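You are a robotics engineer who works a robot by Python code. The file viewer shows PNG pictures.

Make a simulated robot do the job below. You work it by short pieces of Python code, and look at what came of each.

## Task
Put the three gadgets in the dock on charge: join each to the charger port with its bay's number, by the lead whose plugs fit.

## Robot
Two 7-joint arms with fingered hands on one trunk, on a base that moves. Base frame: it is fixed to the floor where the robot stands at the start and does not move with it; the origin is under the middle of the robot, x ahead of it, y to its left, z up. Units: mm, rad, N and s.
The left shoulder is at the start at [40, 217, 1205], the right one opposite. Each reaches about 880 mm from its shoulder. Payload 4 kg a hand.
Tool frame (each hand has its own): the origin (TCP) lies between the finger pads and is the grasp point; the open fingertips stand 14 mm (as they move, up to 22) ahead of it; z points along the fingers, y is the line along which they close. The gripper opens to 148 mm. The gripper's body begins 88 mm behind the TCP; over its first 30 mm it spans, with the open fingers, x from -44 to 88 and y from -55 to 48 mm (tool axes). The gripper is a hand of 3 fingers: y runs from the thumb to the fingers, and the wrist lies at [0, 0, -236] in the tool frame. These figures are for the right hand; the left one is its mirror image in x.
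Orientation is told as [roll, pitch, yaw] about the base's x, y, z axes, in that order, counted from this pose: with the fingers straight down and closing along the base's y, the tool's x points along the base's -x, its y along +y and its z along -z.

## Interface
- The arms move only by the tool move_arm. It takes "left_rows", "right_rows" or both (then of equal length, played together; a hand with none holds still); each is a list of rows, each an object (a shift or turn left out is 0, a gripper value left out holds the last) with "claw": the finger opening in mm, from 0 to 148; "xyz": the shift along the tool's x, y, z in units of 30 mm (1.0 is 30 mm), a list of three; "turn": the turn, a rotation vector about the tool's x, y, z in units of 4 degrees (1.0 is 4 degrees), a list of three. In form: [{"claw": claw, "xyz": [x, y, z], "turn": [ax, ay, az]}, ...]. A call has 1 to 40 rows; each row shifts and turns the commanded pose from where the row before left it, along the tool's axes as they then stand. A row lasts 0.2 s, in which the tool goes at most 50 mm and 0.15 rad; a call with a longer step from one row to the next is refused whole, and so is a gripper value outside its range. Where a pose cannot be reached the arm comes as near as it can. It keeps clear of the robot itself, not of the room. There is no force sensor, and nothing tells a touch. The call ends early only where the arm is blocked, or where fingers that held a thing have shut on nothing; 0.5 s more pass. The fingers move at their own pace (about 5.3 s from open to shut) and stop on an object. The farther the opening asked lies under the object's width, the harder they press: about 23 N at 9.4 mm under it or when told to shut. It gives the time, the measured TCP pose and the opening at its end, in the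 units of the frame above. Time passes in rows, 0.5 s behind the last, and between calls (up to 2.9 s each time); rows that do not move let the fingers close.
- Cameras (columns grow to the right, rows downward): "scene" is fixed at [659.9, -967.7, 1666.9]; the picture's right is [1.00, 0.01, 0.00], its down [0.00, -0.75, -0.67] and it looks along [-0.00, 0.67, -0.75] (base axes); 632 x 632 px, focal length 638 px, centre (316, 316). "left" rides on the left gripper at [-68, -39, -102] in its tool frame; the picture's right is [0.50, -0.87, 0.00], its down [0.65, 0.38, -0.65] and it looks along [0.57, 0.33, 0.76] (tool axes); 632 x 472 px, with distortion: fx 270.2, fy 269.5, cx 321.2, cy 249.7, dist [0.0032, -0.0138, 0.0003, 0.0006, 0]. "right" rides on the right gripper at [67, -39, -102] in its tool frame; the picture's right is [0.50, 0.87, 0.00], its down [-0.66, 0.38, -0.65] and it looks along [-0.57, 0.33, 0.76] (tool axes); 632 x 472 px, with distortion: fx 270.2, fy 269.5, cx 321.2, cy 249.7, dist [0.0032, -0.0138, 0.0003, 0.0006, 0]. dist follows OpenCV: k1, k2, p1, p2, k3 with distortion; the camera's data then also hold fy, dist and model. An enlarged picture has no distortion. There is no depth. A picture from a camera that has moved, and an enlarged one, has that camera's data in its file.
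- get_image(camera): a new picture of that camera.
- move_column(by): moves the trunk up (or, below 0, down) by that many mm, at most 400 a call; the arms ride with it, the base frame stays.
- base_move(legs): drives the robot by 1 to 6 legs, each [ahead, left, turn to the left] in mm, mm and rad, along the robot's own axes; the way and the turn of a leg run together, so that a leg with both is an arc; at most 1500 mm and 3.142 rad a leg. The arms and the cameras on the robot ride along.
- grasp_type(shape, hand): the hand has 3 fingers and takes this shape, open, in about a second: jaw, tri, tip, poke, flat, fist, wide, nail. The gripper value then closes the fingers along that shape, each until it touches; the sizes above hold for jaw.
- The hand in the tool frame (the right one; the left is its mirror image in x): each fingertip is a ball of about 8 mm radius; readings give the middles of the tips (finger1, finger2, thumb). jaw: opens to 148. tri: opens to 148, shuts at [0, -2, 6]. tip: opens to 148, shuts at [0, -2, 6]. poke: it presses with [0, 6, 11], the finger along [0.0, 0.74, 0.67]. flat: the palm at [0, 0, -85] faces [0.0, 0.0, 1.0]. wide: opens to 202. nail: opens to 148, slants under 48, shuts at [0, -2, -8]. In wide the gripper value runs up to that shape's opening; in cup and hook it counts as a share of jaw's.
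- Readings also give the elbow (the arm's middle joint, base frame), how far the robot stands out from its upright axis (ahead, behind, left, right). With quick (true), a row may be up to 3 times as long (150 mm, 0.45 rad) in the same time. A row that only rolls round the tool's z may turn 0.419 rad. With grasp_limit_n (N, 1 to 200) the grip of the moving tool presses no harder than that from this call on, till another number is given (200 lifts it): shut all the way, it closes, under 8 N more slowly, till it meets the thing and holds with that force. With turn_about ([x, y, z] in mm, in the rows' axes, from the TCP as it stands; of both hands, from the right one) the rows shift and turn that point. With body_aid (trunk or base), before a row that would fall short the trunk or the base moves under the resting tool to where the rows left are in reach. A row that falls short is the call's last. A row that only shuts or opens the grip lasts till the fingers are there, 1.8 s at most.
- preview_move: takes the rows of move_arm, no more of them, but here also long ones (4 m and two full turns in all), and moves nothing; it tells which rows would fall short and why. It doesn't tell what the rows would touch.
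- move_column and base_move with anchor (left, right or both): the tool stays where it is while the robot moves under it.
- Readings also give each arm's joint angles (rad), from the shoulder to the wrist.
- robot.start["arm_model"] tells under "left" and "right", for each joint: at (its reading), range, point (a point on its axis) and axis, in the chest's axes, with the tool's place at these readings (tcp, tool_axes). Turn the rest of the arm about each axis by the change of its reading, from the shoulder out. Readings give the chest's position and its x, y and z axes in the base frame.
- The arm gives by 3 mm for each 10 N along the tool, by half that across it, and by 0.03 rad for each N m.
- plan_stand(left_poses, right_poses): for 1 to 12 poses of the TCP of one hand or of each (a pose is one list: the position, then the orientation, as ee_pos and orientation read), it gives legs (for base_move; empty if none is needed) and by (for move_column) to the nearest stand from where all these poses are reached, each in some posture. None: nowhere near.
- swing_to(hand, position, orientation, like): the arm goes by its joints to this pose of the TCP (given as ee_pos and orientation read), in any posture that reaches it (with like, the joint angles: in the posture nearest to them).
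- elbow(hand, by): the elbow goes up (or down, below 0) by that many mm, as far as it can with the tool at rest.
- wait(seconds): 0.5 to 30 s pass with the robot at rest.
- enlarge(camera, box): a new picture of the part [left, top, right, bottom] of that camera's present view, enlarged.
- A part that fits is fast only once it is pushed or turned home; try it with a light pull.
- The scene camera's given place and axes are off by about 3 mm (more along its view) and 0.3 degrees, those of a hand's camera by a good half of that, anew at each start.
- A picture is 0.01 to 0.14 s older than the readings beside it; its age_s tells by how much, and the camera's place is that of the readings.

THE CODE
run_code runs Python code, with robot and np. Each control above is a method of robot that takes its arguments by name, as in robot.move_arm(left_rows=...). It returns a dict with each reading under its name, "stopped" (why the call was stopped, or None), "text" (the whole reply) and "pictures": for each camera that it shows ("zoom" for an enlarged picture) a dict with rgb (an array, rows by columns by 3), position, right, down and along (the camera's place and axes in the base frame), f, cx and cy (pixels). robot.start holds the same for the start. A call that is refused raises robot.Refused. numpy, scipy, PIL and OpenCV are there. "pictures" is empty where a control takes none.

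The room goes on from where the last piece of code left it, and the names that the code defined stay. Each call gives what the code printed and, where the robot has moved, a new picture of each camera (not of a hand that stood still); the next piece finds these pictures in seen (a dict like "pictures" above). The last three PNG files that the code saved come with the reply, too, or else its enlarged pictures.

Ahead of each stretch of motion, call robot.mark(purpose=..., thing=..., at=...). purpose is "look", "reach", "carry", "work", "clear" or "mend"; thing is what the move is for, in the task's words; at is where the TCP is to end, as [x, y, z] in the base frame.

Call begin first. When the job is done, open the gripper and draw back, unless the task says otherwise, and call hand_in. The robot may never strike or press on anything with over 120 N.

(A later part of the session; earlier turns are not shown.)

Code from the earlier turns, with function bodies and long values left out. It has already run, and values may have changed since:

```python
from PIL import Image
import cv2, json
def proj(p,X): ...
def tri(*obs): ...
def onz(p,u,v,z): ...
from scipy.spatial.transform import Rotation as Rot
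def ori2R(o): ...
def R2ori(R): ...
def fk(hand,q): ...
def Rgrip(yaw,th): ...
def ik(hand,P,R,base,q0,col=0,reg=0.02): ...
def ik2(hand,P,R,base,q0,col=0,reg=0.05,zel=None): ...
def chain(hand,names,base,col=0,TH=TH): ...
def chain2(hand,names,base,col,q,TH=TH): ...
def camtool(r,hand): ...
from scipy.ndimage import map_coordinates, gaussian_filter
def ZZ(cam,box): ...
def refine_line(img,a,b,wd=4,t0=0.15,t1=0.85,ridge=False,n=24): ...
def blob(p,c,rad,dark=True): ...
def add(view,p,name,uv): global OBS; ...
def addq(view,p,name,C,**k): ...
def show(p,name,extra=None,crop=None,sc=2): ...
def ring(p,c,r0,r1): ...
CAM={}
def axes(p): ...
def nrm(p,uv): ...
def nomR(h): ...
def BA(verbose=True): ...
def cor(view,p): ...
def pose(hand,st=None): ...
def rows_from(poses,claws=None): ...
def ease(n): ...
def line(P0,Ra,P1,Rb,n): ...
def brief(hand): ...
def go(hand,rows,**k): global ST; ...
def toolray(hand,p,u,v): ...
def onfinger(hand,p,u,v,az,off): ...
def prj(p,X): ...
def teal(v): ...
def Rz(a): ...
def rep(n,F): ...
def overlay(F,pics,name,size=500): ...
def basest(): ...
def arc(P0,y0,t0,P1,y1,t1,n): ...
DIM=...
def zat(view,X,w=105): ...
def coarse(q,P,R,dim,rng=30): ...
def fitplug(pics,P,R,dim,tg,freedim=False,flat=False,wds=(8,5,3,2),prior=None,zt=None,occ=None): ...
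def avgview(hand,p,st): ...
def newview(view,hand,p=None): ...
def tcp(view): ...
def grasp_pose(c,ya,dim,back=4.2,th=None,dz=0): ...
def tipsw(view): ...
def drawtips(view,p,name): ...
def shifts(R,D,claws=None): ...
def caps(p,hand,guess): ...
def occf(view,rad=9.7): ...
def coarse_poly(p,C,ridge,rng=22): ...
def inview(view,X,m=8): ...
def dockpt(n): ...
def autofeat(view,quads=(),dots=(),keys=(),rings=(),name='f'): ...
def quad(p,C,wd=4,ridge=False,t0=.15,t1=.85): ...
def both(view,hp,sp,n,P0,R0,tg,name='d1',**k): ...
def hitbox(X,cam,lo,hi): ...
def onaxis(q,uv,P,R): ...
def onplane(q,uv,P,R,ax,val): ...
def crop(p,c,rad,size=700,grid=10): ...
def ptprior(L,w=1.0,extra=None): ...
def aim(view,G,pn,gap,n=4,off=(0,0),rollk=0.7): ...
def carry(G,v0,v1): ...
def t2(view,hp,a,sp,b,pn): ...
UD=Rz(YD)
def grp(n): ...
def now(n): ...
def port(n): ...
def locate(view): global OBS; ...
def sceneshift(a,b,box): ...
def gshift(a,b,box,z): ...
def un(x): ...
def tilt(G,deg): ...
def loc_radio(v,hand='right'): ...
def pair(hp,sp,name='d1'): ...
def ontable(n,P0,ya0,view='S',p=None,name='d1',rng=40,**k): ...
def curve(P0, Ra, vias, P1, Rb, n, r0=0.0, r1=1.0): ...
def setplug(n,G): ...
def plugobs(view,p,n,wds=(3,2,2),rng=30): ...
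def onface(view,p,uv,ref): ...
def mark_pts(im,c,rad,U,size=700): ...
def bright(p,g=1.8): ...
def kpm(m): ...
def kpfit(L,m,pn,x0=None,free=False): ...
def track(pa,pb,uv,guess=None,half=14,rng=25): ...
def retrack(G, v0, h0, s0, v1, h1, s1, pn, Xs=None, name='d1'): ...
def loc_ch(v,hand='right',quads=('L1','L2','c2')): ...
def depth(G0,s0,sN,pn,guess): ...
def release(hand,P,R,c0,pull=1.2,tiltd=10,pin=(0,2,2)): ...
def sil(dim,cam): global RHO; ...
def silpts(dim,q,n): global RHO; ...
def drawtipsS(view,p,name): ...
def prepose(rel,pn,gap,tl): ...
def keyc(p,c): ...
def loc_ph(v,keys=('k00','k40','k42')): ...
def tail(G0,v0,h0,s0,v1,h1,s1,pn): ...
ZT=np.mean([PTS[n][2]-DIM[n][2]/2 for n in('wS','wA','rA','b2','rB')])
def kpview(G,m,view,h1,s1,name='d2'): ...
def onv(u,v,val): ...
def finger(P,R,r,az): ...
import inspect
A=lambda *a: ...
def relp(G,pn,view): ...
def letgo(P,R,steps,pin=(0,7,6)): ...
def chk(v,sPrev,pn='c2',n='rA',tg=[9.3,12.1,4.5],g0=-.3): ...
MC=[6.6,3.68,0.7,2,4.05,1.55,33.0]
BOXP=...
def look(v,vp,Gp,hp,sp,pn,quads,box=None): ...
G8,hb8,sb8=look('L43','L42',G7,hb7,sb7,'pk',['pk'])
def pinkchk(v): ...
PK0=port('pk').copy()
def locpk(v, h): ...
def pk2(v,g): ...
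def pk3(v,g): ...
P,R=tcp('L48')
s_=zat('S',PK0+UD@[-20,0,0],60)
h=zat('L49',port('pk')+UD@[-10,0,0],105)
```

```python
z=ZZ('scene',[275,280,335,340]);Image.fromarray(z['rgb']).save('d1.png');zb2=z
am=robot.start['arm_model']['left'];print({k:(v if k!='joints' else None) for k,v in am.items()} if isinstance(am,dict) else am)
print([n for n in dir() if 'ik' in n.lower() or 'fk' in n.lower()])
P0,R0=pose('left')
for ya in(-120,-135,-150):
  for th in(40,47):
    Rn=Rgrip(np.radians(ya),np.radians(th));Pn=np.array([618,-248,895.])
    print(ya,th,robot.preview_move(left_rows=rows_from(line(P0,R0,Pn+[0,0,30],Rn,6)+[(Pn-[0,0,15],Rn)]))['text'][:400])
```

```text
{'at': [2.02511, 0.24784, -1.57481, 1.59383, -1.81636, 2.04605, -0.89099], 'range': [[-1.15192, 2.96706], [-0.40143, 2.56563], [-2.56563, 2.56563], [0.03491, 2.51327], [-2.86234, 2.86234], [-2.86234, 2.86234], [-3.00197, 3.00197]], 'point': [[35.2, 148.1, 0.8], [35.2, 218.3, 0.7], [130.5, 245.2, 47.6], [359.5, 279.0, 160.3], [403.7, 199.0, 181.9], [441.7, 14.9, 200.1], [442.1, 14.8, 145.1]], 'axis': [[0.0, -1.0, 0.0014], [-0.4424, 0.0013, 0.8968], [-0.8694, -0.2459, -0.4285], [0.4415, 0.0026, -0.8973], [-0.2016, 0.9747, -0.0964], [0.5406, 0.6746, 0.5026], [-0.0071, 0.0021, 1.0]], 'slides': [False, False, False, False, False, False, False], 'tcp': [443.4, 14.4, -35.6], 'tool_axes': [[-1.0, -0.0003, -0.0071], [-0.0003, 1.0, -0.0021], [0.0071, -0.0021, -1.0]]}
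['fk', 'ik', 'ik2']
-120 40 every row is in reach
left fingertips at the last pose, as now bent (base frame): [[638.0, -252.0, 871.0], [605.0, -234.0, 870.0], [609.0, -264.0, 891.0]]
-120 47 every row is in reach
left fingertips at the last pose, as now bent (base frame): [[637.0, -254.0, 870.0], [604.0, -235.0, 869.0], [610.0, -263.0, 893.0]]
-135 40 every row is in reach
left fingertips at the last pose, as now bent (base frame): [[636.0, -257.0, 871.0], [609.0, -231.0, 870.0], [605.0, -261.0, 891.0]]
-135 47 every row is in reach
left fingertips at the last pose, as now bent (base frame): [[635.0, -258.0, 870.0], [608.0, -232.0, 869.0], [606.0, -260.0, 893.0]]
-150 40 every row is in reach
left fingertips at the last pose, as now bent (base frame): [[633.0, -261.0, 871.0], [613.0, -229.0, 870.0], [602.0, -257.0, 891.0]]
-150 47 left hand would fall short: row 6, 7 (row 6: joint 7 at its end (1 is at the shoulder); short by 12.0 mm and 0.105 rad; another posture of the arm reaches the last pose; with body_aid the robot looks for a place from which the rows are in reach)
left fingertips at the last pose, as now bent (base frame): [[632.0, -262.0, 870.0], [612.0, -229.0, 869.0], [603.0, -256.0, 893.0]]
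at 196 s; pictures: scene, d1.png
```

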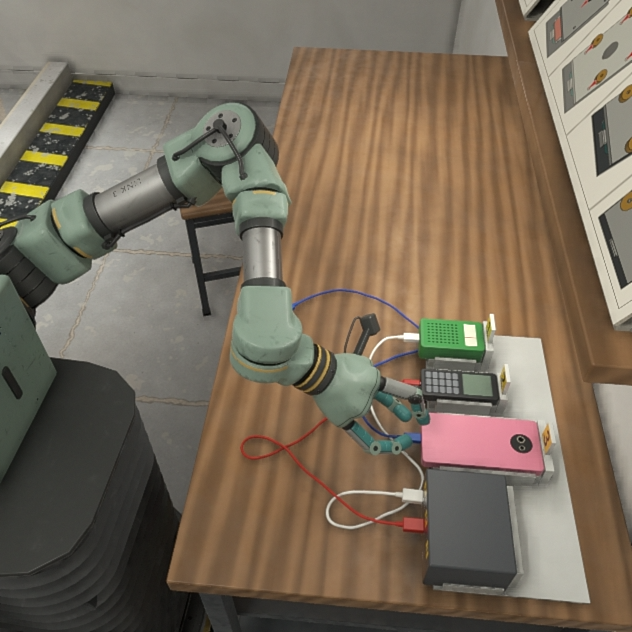

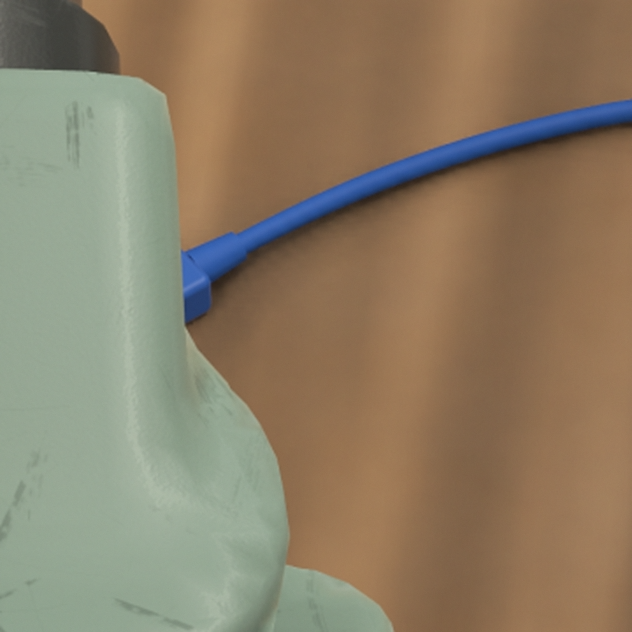

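```python
q=cor('S',zb2);a=onz(q,242,245,ZT+3.87);b=onz(q,300,213,ZT+3.3);c=onz(q,199,269,ZT+3.87)
e1,e2=onz(q,183,251,ZT+7.3),onz(q,210,281,ZT+7.3)
print(a,np.degrees(np.arctan2(*(a-b)[1::-1])),np.degrees(np.arctan2(*(c-a)[1::-1])),np.degrees(np.arctan2(*(e2-e1)[1::-1]))-90,np.linalg.norm(e2-e1))
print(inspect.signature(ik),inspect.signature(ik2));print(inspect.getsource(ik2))
for ya in(-140,-143,-146):
  for th in(43,45,47):
    Rn=Rgrip(np.radians(ya),np.radians(th));Pn=a+Rz(np.radians(ya))[:,0]*15+[0,0,15]
    print(ya,th,robot.preview_move(left_rows=rows_from(line(P0,R0,Pn+[0,0,30],Rn,12)+[(Pn-[0,0,8],Rn)]))['text'][:150].split('\n')[0])
```

```text
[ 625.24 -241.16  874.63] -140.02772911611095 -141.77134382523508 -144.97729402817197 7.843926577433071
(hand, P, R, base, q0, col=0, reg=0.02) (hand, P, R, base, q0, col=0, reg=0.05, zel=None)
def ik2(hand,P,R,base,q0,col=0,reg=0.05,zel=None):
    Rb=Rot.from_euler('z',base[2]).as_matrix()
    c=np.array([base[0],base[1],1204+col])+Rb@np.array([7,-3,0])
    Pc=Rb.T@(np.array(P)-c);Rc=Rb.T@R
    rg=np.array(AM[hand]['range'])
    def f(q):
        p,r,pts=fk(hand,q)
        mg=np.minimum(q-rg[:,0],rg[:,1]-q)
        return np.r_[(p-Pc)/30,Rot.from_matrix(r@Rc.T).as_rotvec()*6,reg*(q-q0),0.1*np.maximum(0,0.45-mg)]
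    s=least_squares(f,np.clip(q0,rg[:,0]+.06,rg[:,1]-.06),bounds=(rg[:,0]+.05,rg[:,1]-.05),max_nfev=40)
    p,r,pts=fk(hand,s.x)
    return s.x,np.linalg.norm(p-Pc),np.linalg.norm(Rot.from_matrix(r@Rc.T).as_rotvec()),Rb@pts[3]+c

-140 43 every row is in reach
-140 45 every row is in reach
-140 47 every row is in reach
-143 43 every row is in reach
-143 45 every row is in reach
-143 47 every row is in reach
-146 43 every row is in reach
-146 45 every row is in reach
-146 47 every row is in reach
at 196 s; pictures: scene
```

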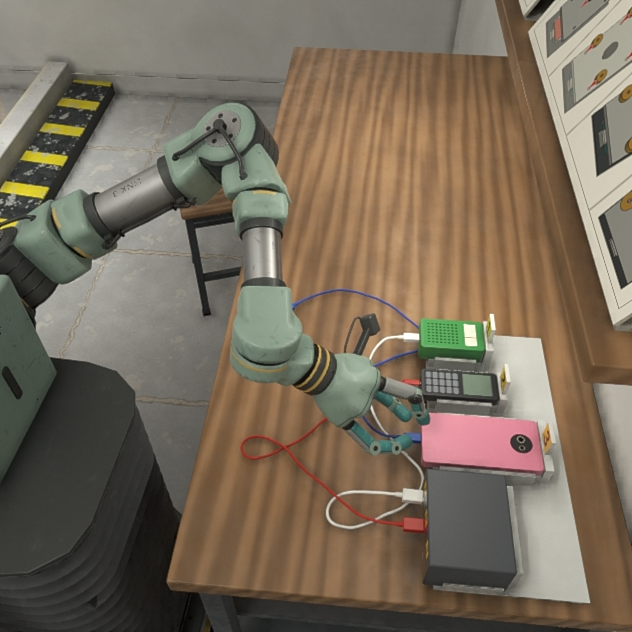

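```python
ya=np.radians(-141.5);Pb2=a+Rz(ya)[:,0]*33;cb2=Pb2-Rz(ya)[:,0]*DIM['b2'][0]/2
Pg,Rg=grasp_pose(cb2,ya,DIM['b2'],back=6,th=np.radians(45))
P0,R0=pose('left')
for n in range(19,30):
    ps=curve(P0,R0,[P0+[-30,30,35],Pg+[10,-20,75],Pg+[0,0,45]],Pg+[0,0,11],Rg,n,0,.985);rows=rows_from(ps,[None]*(n-6)+[25]*6)
    if max(np.linalg.norm(r['turn']) for r in rows)*np.radians(4)<.149: break
pv=robot.preview_move(left_rows=rows+shifts(Rg,[[0,0,-19]]))['text'];print(n,pv,[p[0].round(0).tolist() for p in ps[::3]])
if pv.startswith('every'):
    robot.mark(purpose='reach',thing='blue lead, second plug',at=Pg.tolist())
    go('left',rows)
    newview('L50','left');hc=ZZ('left',[240,150,380,254]);sc=zat('S',cb2,60);pair(hc,sc)
    Image.fromarray(np.hstack([ZZ('scene',[320,290,440,410])['rgb'],ZZ('scene',[220,370,440,590])['rgb']])).save('d2.png')
```

```text
21 every row is in reach
left fingertips at the last pose, as now bent (base frame): [[628.0, -263.0, 871.0], [604.0, -234.0, 870.0], [599.0, -262.0, 893.0]] [[780.0, -515.0, 936.0], [763.0, -493.0, 948.0], [727.0, -441.0, 956.0], [682.0, -369.0, 956.0], [643.0, -304.0, 946.0], [621.0, -267.0, 930.0], [613.0, -253.0, 913.0], [612.0, -252.0, 900.0]]
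t 201.0 stop None pos [613.3, -250.6, 902.5] ori [-0.785, 0.002, -0.901] open 25.2 
 tips [[-17.8, 9.7, 5.6], [17.0, 9.4, 5.1], [0.4, -19.9, 5.8]] q [1.993, 0.965, -2.15, 1.325, -1.403, 2.251, -2.854] el [478.2, -63.6, 1103.2] chest [157.2, -528.0, 1025.8]
at 201 s; pictures: scene, left, d1.png, d2.png
```

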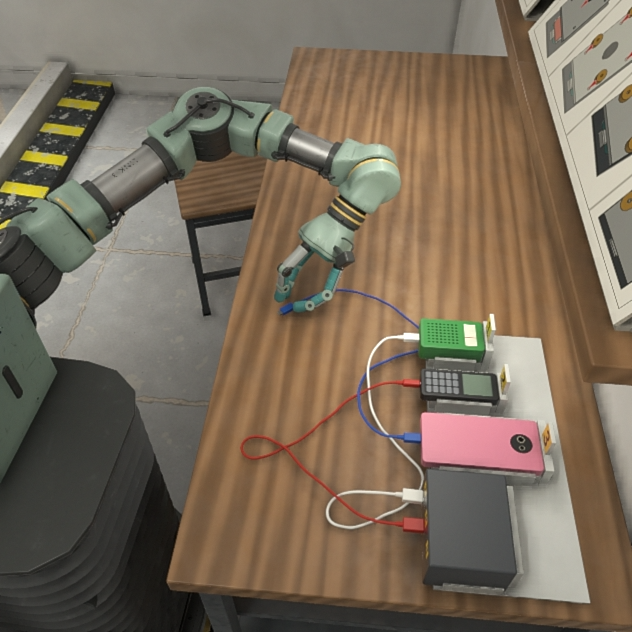

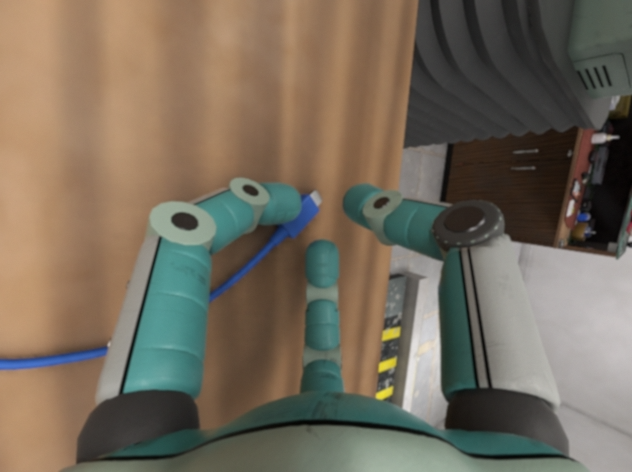

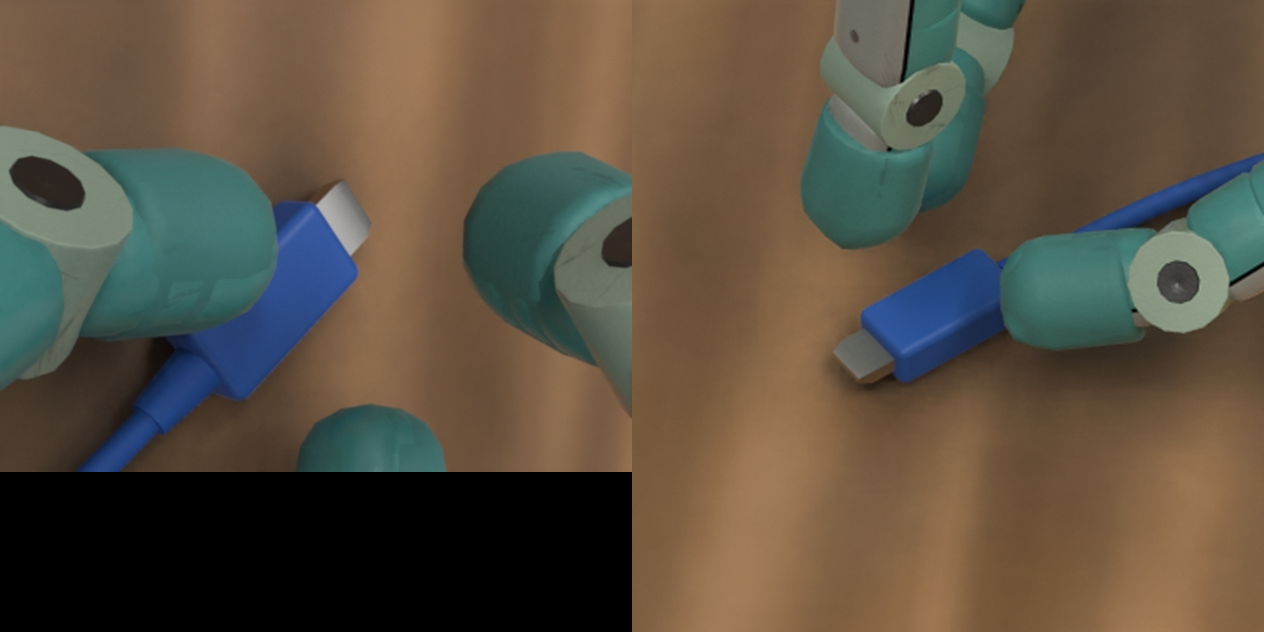

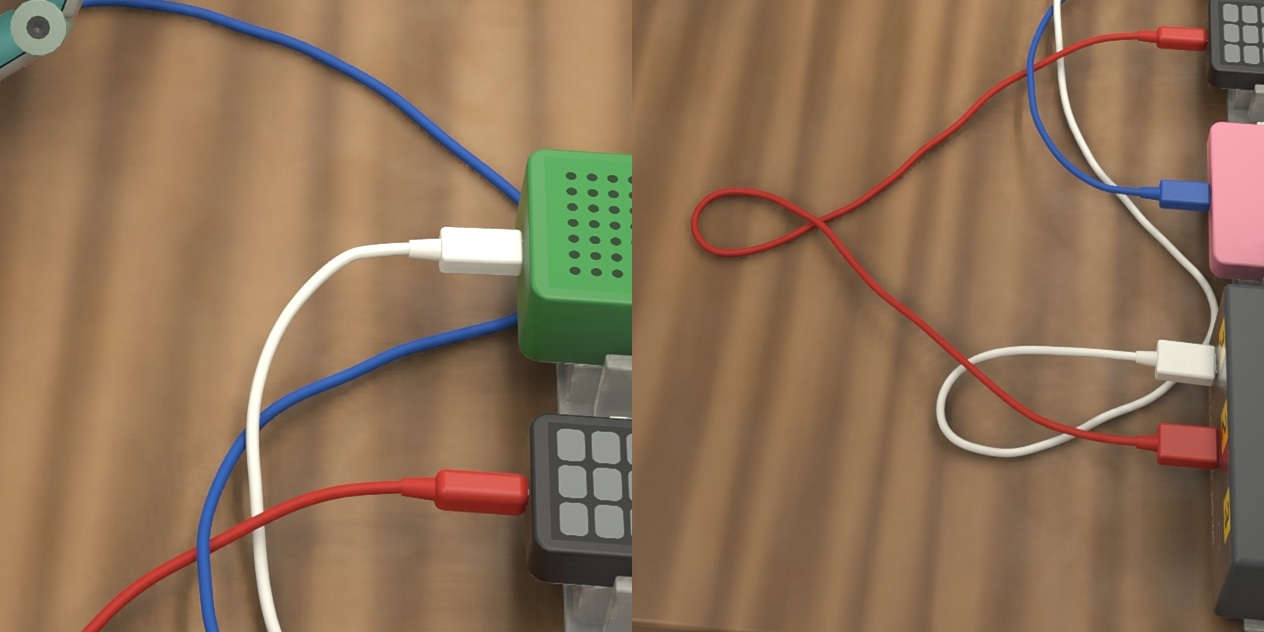

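```python
Gb2=ontable('b2',Pb2,ya,p=sc,name='d1',occ=occf('L50',7.5));setplug('b2',Gb2)
newview('L50','left');Ga,qa=plugobs('L50',hc,'b2',rng=40);locate('L50')
print(((tipsw('L50')-Gb2['P'])@Gb2['R']).round(1),tipsw('L50')[:,2]-ZT)
drawtipsS('L50',sc,'f');overlay(Ga,[qa],'d2',600)
Image.fromarray(np.hstack([np.array(Image.open(n+'.png').convert('RGB').resize((600,600))) for n in('d1','f','d2')])).save('d1.png')
zr=ZZ('scene',[270,385,370,485]);q=cor('S',zr);im=zr['rgb'].copy()
for x in range(600,740,20):
    for y in range(-560,-400,20):
        u=prj(q,np.array([x,y,ZT+1.7]))[0];cv2.circle(im,(int(u[0]),int(u[1])),1,(0,255,255),-1)
        if x%40==0 and y%40==0: cv2.putText(im,'%d,%d'%(x,y),(int(u[0])+2,int(u[1])-2),0,.33,(0,255,255))
Image.fromarray(np.hstack([im,ZZ('scene',[285,410,330,455])['rgb']])).save('d2.png')
```

```text
b2 [ 598.46 -261.58  874.62] rpy [  -0.      0.   -142.43] dim [23.83 12.4   7.73] bottom 870.76 rms 0.18 [35] sd [0.09 0.2  0.2  0.07 0.07 0.15]
L50 b2 [ 0.84 -0.57 -0.67] 0.3 [32]
locate L50 1 max 0.2 [ 0.93  0.46  0.14 -0.42  0.82  0.07]
[[-21.1  18.   17.3]
 [-20.8 -16.8  17.9]
 [  0.1   0.1  38.1]] [21.13 21.76 41.96]
at 201 s; pictures: f.png, d1.png, d2.png
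```

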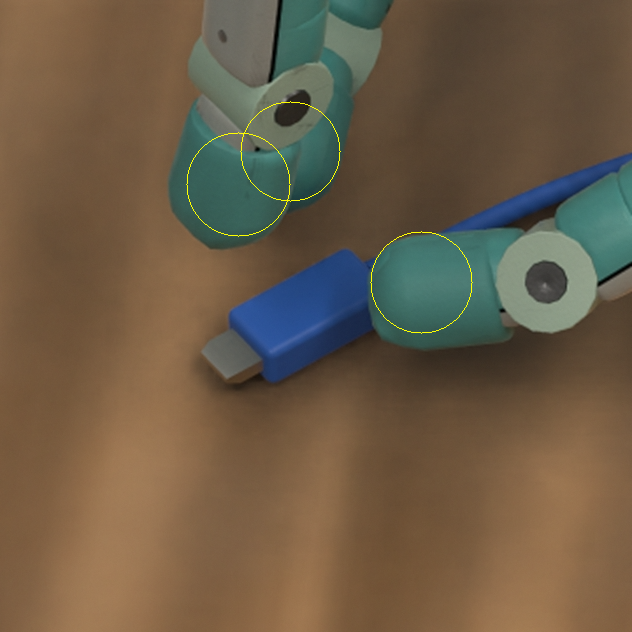

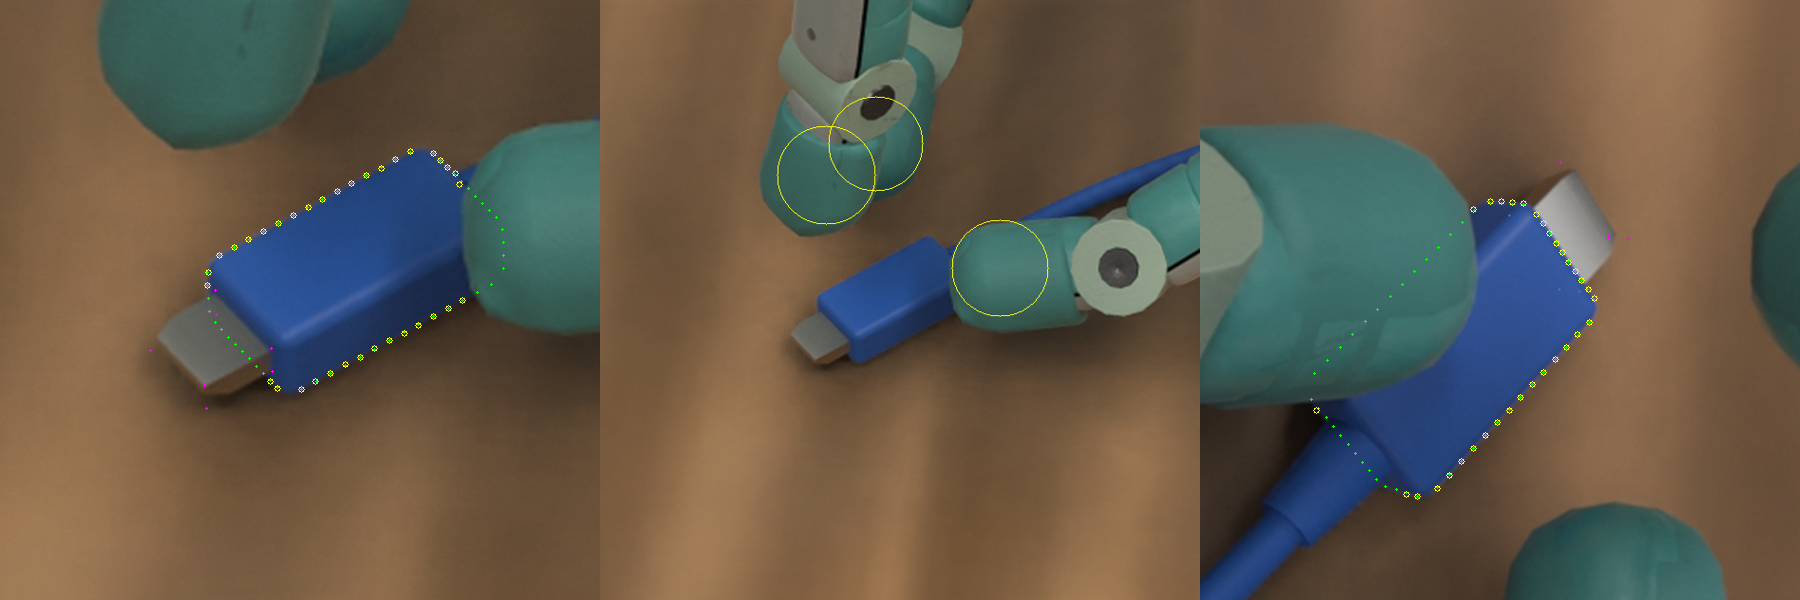

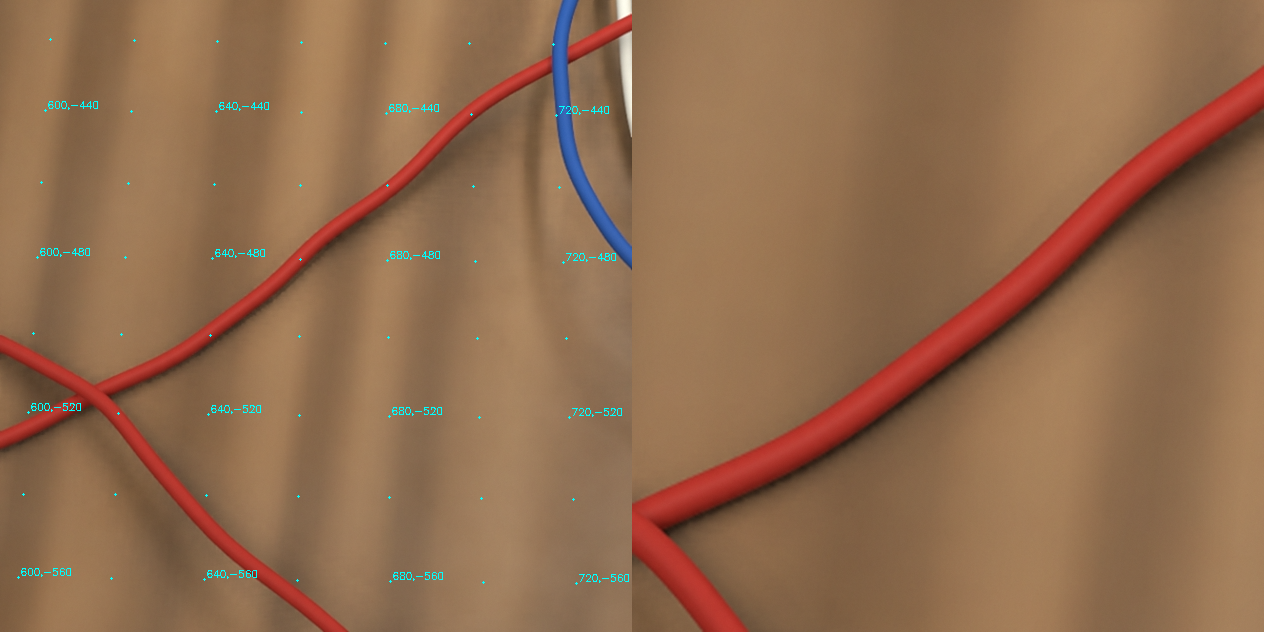

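```python
P,R=tcp('L50');U=Gb2['R']
go('left',shifts(R,[U@[2.0,-.3,-3.5],U@[1.3,-.1,-4.5],U@[0,0,-3.7],U@[0,0,-2.5],U@[0,0,-1.7],U@[0,0,-1.8],U@[0,0,-1.5],U@[0,0,-.8]],[None,None,None,None,19,15.5,11,6]),grasp_limit_n=7)
newview('L51','left');C,A_=CAM['L51'];CAM['L51']=(C+[-.8,.55,.6],A_)
hc1=ZZ('left',BOXP);sc1=zat('S',cb2,60);pair(hc1,sc1)
print(((tipsw('L51')-Gb2['P'])@Gb2['R']).round(1),tipsw('L51')[:,2]-ZT)
```

```text
t 207.7 stop None pos [611.2, -252.3, 882.8] ori [-0.785, 0.0, -0.901] open 20.4 
 tips [[-12.4, 3.5, 3.2], [12.3, 3.4, 3.6], [0.2, -12.1, 3.1]] q [1.951, 0.976, -2.135, 1.346, -1.389, 2.196, -2.824] el [480.6, -60.8, 1095.4] chest [157.0, -528.0, 1025.8]
[[-15.8  12.4   4.9]
 [-15.1 -12.3   4.7]
 [ -4.7  -0.1  16. ]] [ 8.75  8.53 19.84]
at 208 s; pictures: scene, left, d1.png
```

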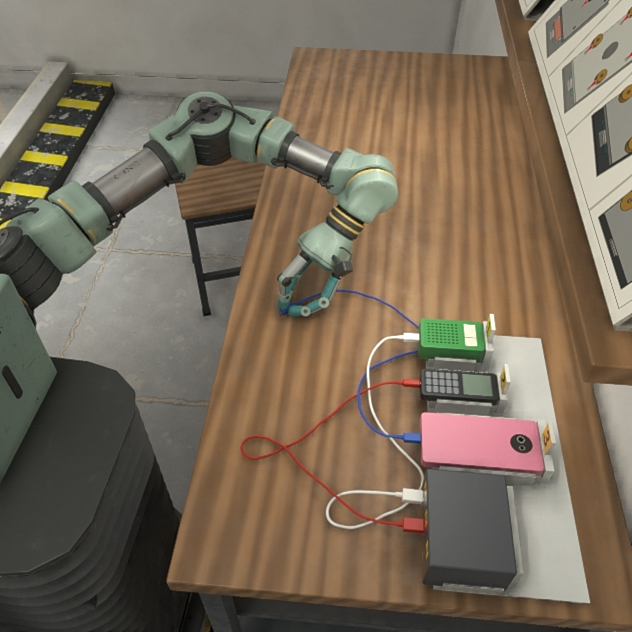

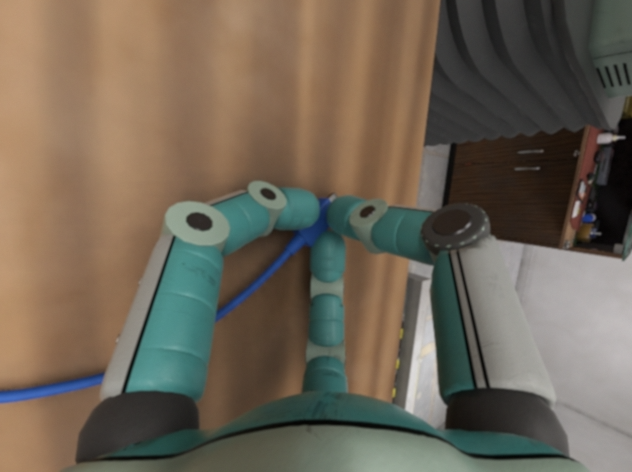

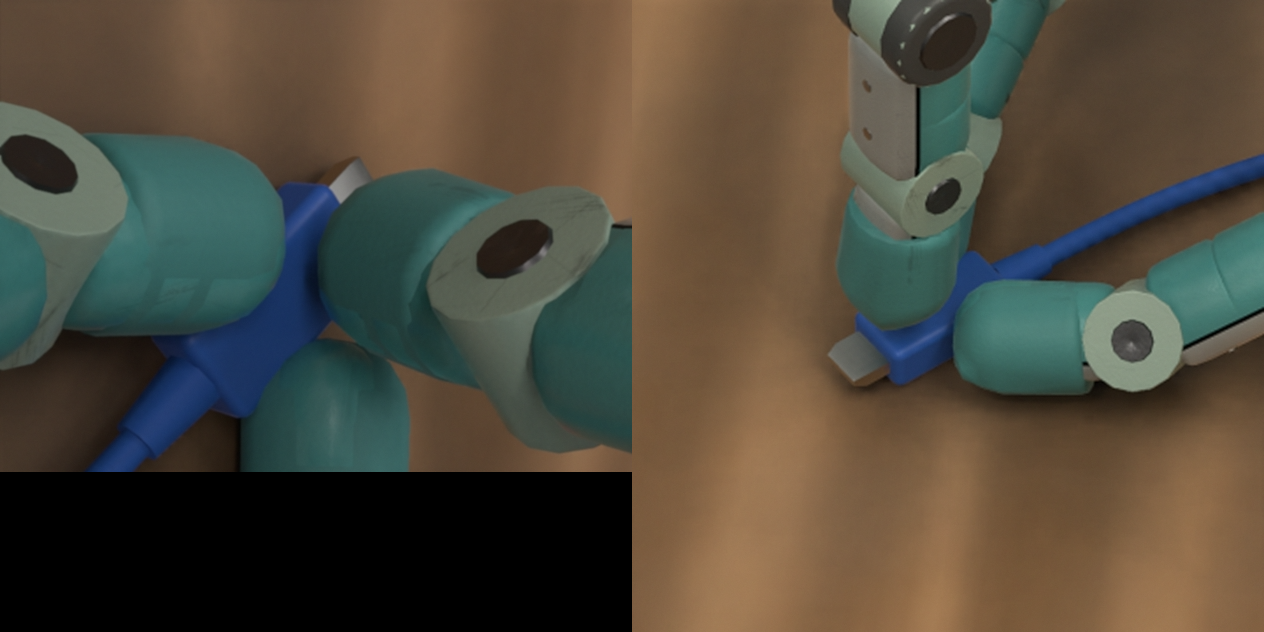

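```python
r=robot.get_image(camera='left');print([ (k,r[k]) for k in r if k.startswith('left_') and k[5:] in('fingertips','opening','ee_pos')],r.get('clock'))
if 'left_fingertips' in r: ST=r
newview('L51','left');C,A_=CAM['L51'];CAM['L51']=(C+[-.8,.55,.6],A_)
hc1=ZZ('left',BOXP);sc1=zat('S',cb2,60);pair(hc1,sc1)
print(((tipsw('L51')-Gb2['P'])@Gb2['R']).round(1),tipsw('L51')[:,2]-ZT)
```

```text
[] None
[[-15.8  12.4   4.9]
 [-15.1 -12.3   4.7]
 [ -4.7  -0.1  16. ]] [ 8.75  8.53 19.84]
at 210 s; pictures: d1.png
```

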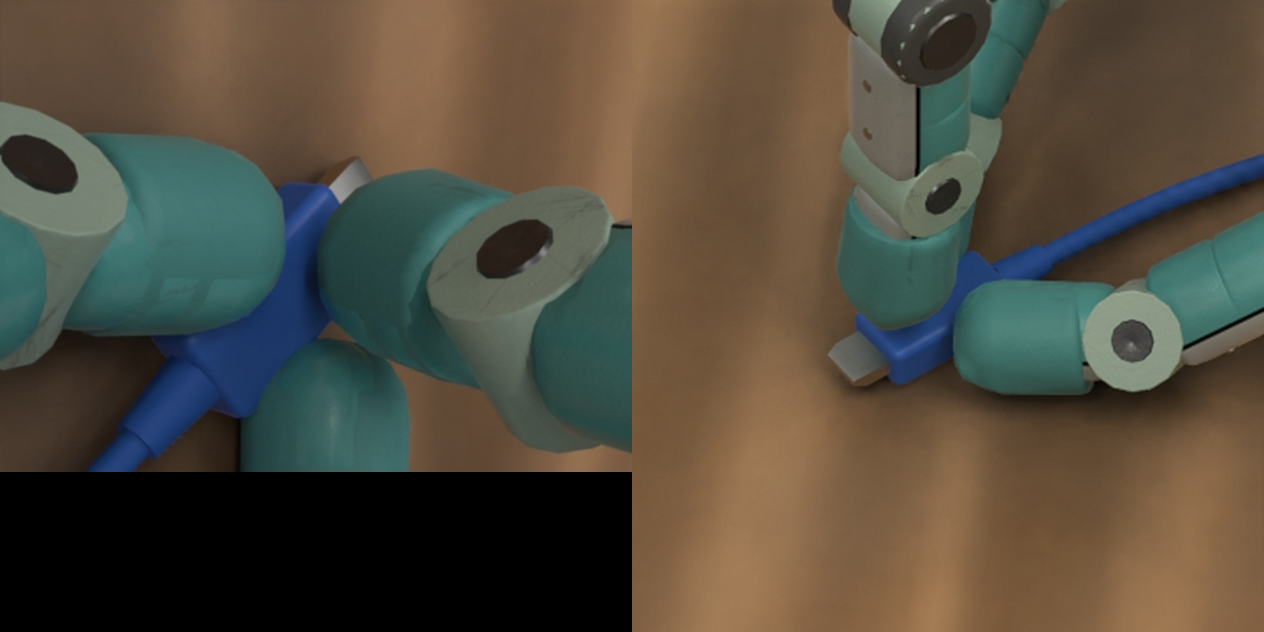

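```python
q=cor('S',zr);RP=np.array([onz(q,*u,ZT+1.7) for u in((180,355),(210,335),(240,312),(270,288),(300,258))]);print(RP,np.degrees(np.arctan2(*(RP[1]-RP[3])[1::-1])))
P0,R0=tcp('L51');mid=np.array([0,3.5,3.5]);yr=np.arctan2(*(RP[1]-RP[3])[1::-1])
R1=Rgrip(yr+np.radians(3),np.radians(47));X=(RP[2]+RP[3])/2;X[2]=ZT+19;P1=X-R1@mid
ps=[(P0,R0),(P0+[0,0,2.2],R0),(P0+[0,0,5],R0),(P0+[0,-.5,9],R0)]
ps+=curve(ps[-1][0],R0,[P0+[0,-15,35],P1+[-8,40,25]],P1,R1,13)[1:]
rows=rows_from(ps,[6]*(len(ps)-1))
pv=robot.preview_move(left_rows=rows+shifts(R1,[[0,0,-12]]))['text'];print(pv,[p[0].round(0).tolist() for p in ps[::2]])
if pv.startswith('every'):
    robot.mark(purpose='carry',thing='blue lead, second plug, to be propped on a cord for a deeper grip',at=(P1-[0,0,7]).tolist())
    go('left',rows)
    newview('L52','left');hc2=ZZ('left',BOXP);sc2=zat('S',X-[0,0,10],60);pair(hc2,sc2)
```

```text
[[ 633.1  -504.94  872.46]
 [ 639.71 -499.75  872.46]
 [ 646.37 -493.73  872.46]
 [ 653.07 -487.4   872.46]
 [ 659.83 -479.43  872.46]] -137.26477999780448
every row is in reach
left fingertips at the last pose, as now bent (base frame): [[658.0, -500.0, 875.0], [641.0, -483.0, 875.0], [642.0, -498.0, 886.0]] [[611.0, -252.0, 884.0], [611.0, -252.0, 889.0], [611.0, -256.0, 897.0], [613.0, -276.0, 905.0], [620.0, -319.0, 911.0], [630.0, -377.0, 913.0], [640.0, -434.0, 909.0], [646.0, -473.0, 902.0], [650.0, -490.0, 895.0]]
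t 215.5 stop None pos [650.9, -489.6, 891.9] ori [-0.82, 0.005, -0.776] open 20.5 
 tips [[-12.5, 4.2, 3.1], [11.9, 3.5, 3.1], [0.2, -12.1, 3.1]] q [1.798, 0.588, -1.899, 1.319, -1.042, 1.728, -2.175] el [558.6, -183.0, 1085.3] chest [156.3, -529.5, 1025.1]
at 216 s; pictures: scene, left, d1.png
```

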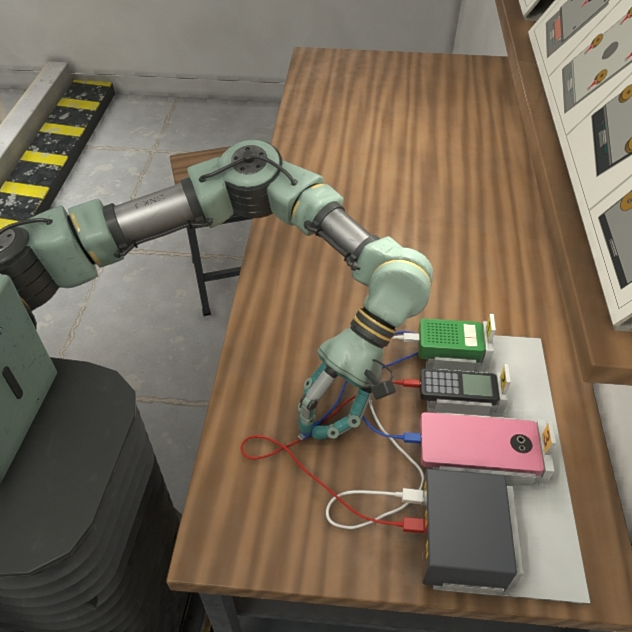

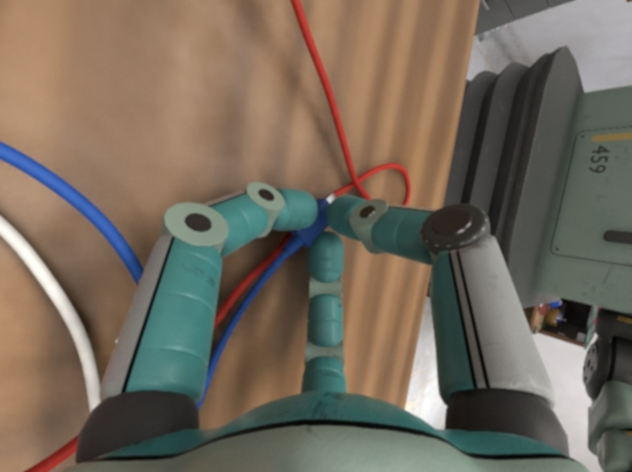

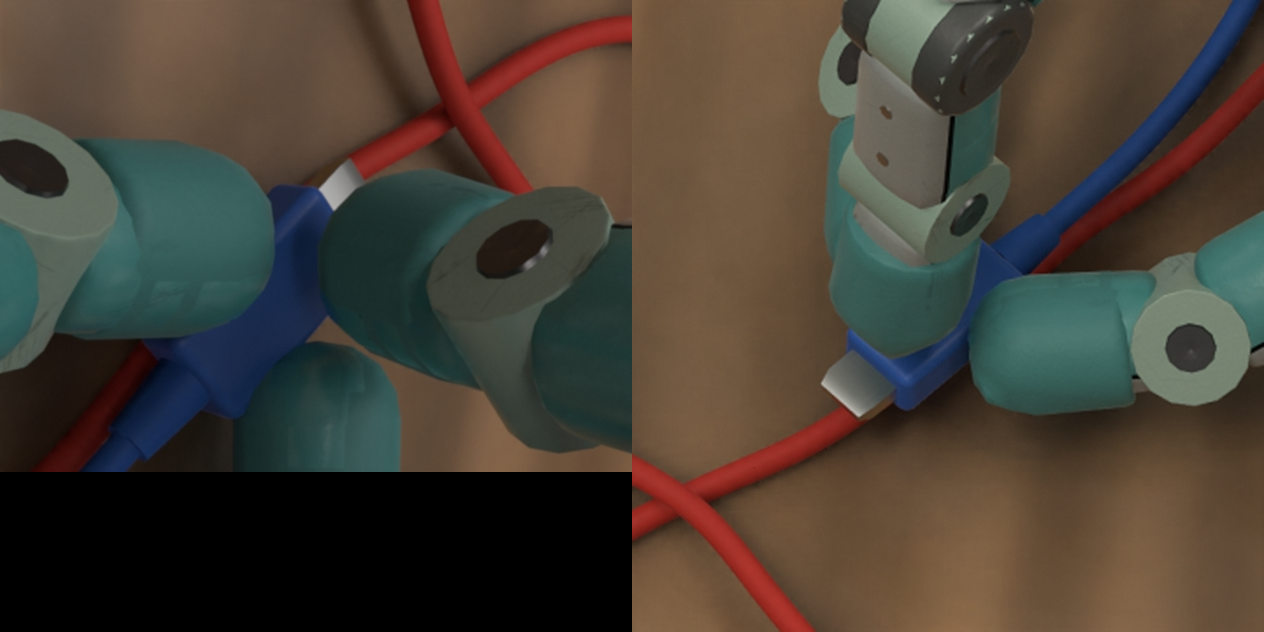

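```python
newview('L52','left');hc2=ZZ('left',BOXP);sc2=zat('S',X-[0,0,10],60);qs=cor('S',sc2)
def cordpts(p,Xs,q,col=np.array([1,-.5,-.5]),half=25):
    out=[];img=gaussian_filter(p['rgb'].astype(float),(1,1,0))
    for i in range(len(Xs)):
        u=prj(q,Xs[i])[0];t=prj(q,Xs[min(i+1,len(Xs)-1)])[0]-prj(q,Xs[max(i-1,0)])[0];n=np.array([-t[1],t[0]])/np.linalg.norm(t)
        ss=np.arange(-half,half+.1,.5);pts=u+ss[:,None]*n;v=np.stack([map_coordinates(img[...,k],[pts[:,1],pts[:,0]],order=1) for k in range(3)],1)
        m=v[:,0]>2.2*v[:,1];out.append((round(ss[m].mean(),1),m.sum()/2) if m.any() else None)
    return out
RL_=np.array([onz(cor('S',zr),*u,ZT+1.7) for u in((130,378),(160,365),(180,355),(210,335),(240,312),(270,288),(300,258),(320,239),(350,215))])
print(cordpts(sc2,RL_,qs));print(cordpts(hc2,RL_,cor('L52',hc2),half=35))
qh=cor('L52',hc2)
L=[(qh,'tl',A(349,160)),(qh,'s',A(127,444)),(qs,'tl',A(227,416)),(qs,'tr',A(190,382)),(qs,'s',A(421,229))]
H1=kpfit(L,MC,'pk');H1['dim']=np.array(DIM['b2']);print(H1['P'],Rot.from_matrix(H1['R']).as_euler('xyz',degrees=True));kpview(H1,MC,'L52',hc2,sc2)
H2=fitplug([qh,qs],H1['P'],H1['R'],DIM['b2'],[6.6,8.1,3.1],wds=(6,4,3,2,2),occ=occf('L52',7.5),prior=ptprior([(q,kpm(MC)[k],u) for q,k,u in L]));rep('b2',H2);overlay(H2,[qh,qs],'d1',750)
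print(((tipsw('L52')-H2['P'])@H2['R']).round(1),((RL_-H2['P'])@H2['R']).round(1))
```

```text
[(np.float64(0.5), np.float64(27.5)), (np.float64(-0.5), np.float64(27.5)), (np.float64(-1.5), np.float64(27.5)), None, None, None, None, (np.float64(7.8), np.float64(21.0)), (np.float64(7.2), np.float64(26.0))]
[(np.float64(1.0), np.float64(28.5)), None, None, None, None, None, (np.float64(9.2), np.float64(31.0)), (np.float64(7.5), np.float64(36.5)), None]
tip [-167.03   -3.88  -17.68] rpy [   1.19   -1.18 -130.68] res 1.2 
[ 639.89 -501.37  882.27] [   1.19   -1.18 -135.26]
b2 [ 639.88 -501.38  882.3 ] rpy [   0.43   -1.27 -135.23] dim [23.83 12.4   7.73] bottom 878.17 rms 0.48 [16, 7] sd [0.07 0.06 0.13 0.42 0.48 0.09]
[[-16.4  12.4   5. ]
 [-15.6 -12.    5.8]
 [ -4.8  -0.   16.8]] [[ 19.1  -5.8 -10.2]
 [ 12.1  -3.6 -10.1]
 [  7.1  -2.3 -10. ]
 [ -1.2  -1.4  -9.8]
 [-10.2  -0.9  -9.6]
 [-19.4  -0.7  -9.4]
 [-29.8  -1.6  -9.2]
 [-36.6  -2.   -9. ]
 [-46.1  -1.8  -8.8]]
at 218 s; pictures: d2.png, d1.png
```

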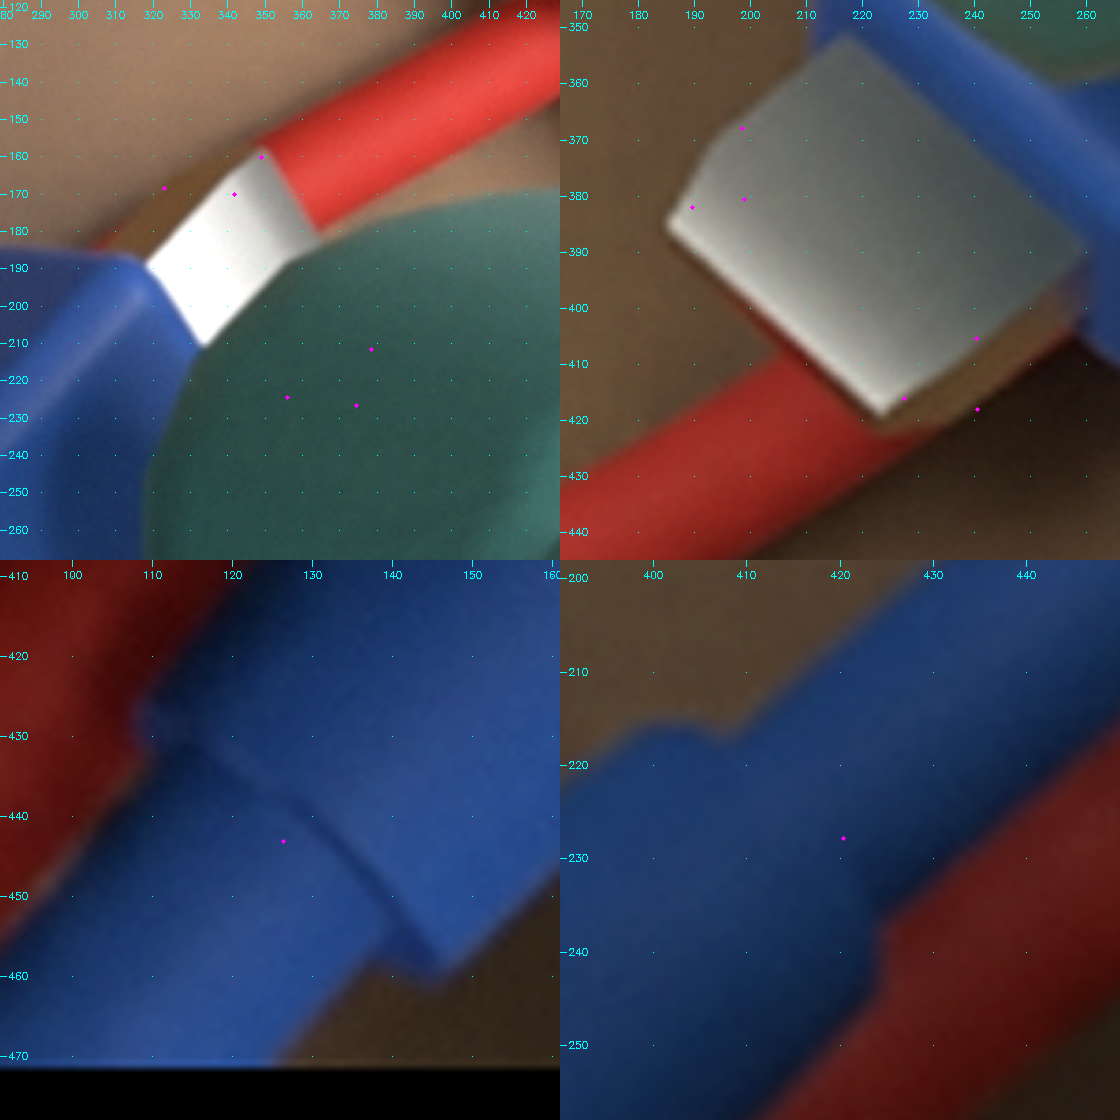

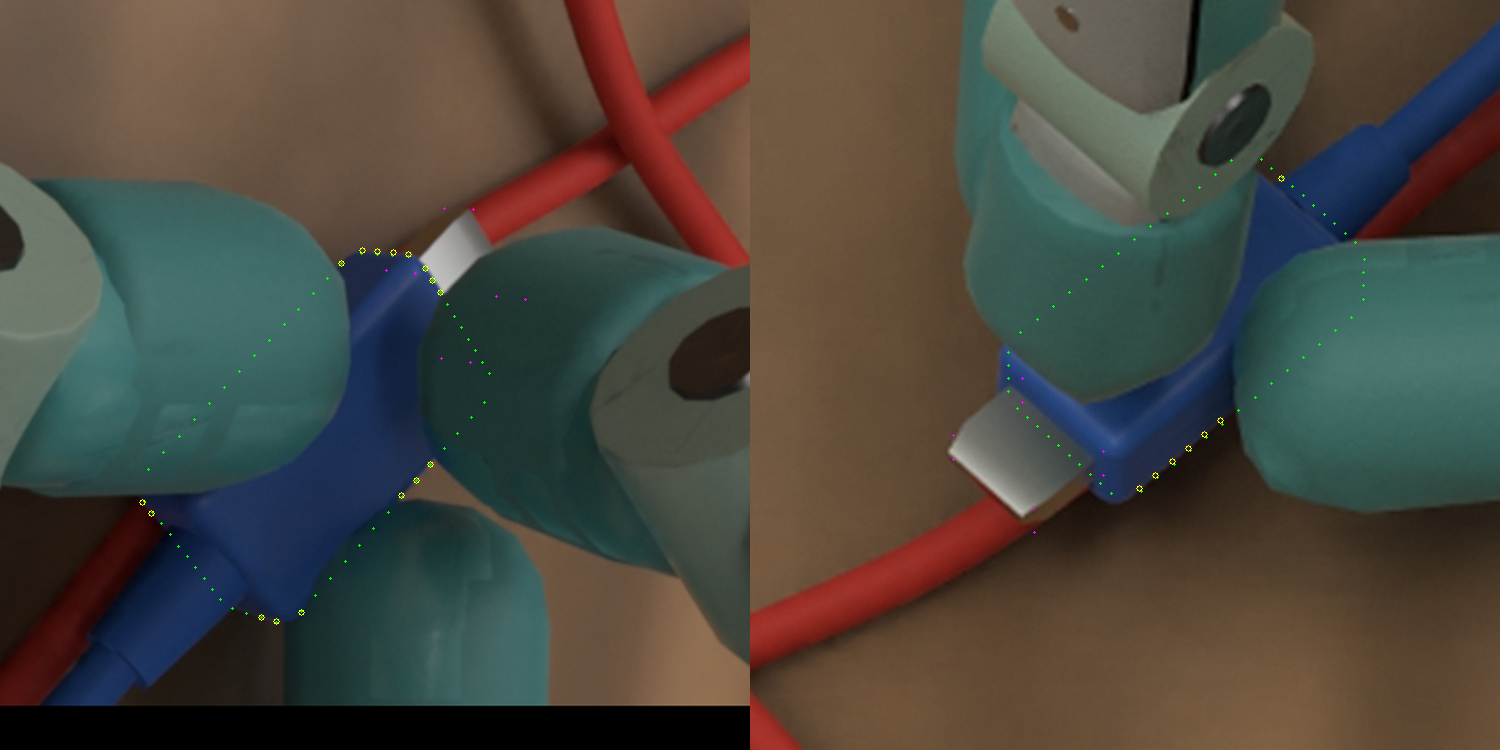

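```python
P0,R0=tcp('L52');U=Rz(np.radians(-135.2));mid=np.array([0,7,5.]);Xc=P0+R0@mid;ps=[(P0,R0)]
for dv,a in[([0,-.4,-2.3],0),([0,-.1,-1.7],0),([0,0,-.3],0),([0,0,0],1),([-.4,0,0],3.5),([-.8,0,0],6)]:
    Xc=Xc+U@dv;Rn=Rot.from_rotvec(-U[:,1]*np.radians(a)).as_matrix()@R0;ps.append((Xc-Rn@mid,Rn))
robot.mark(purpose='reach',thing='blue lead, second plug, deeper grip',at=ps[-1][0].tolist())
go('left',rows_from(ps,[None,None,24,19.5,19.5,19.5]))
newview('L53','left');hc3=ZZ('left',[250,150,390,254]);sc3=zat('S',X-[0,0,10],60);pair(hc3,sc3)
```

```text
t 219.4 stop None pos [650.1, -488.2, 889.8] ori [-0.921, -0.001, -0.773] open 20.2 
 tips [[-15.2, 9.1, 6.4], [15.2, 8.5, 5.8], [-0.1, -17.5, 6.4]] q [1.74, 0.593, -1.874, 1.262, -1.0, 1.784, -2.255] el [560.0, -183.0, 1072.2] chest [155.9, -529.4, 1025.2]
at 219 s; pictures: scene, left, d1.png
```

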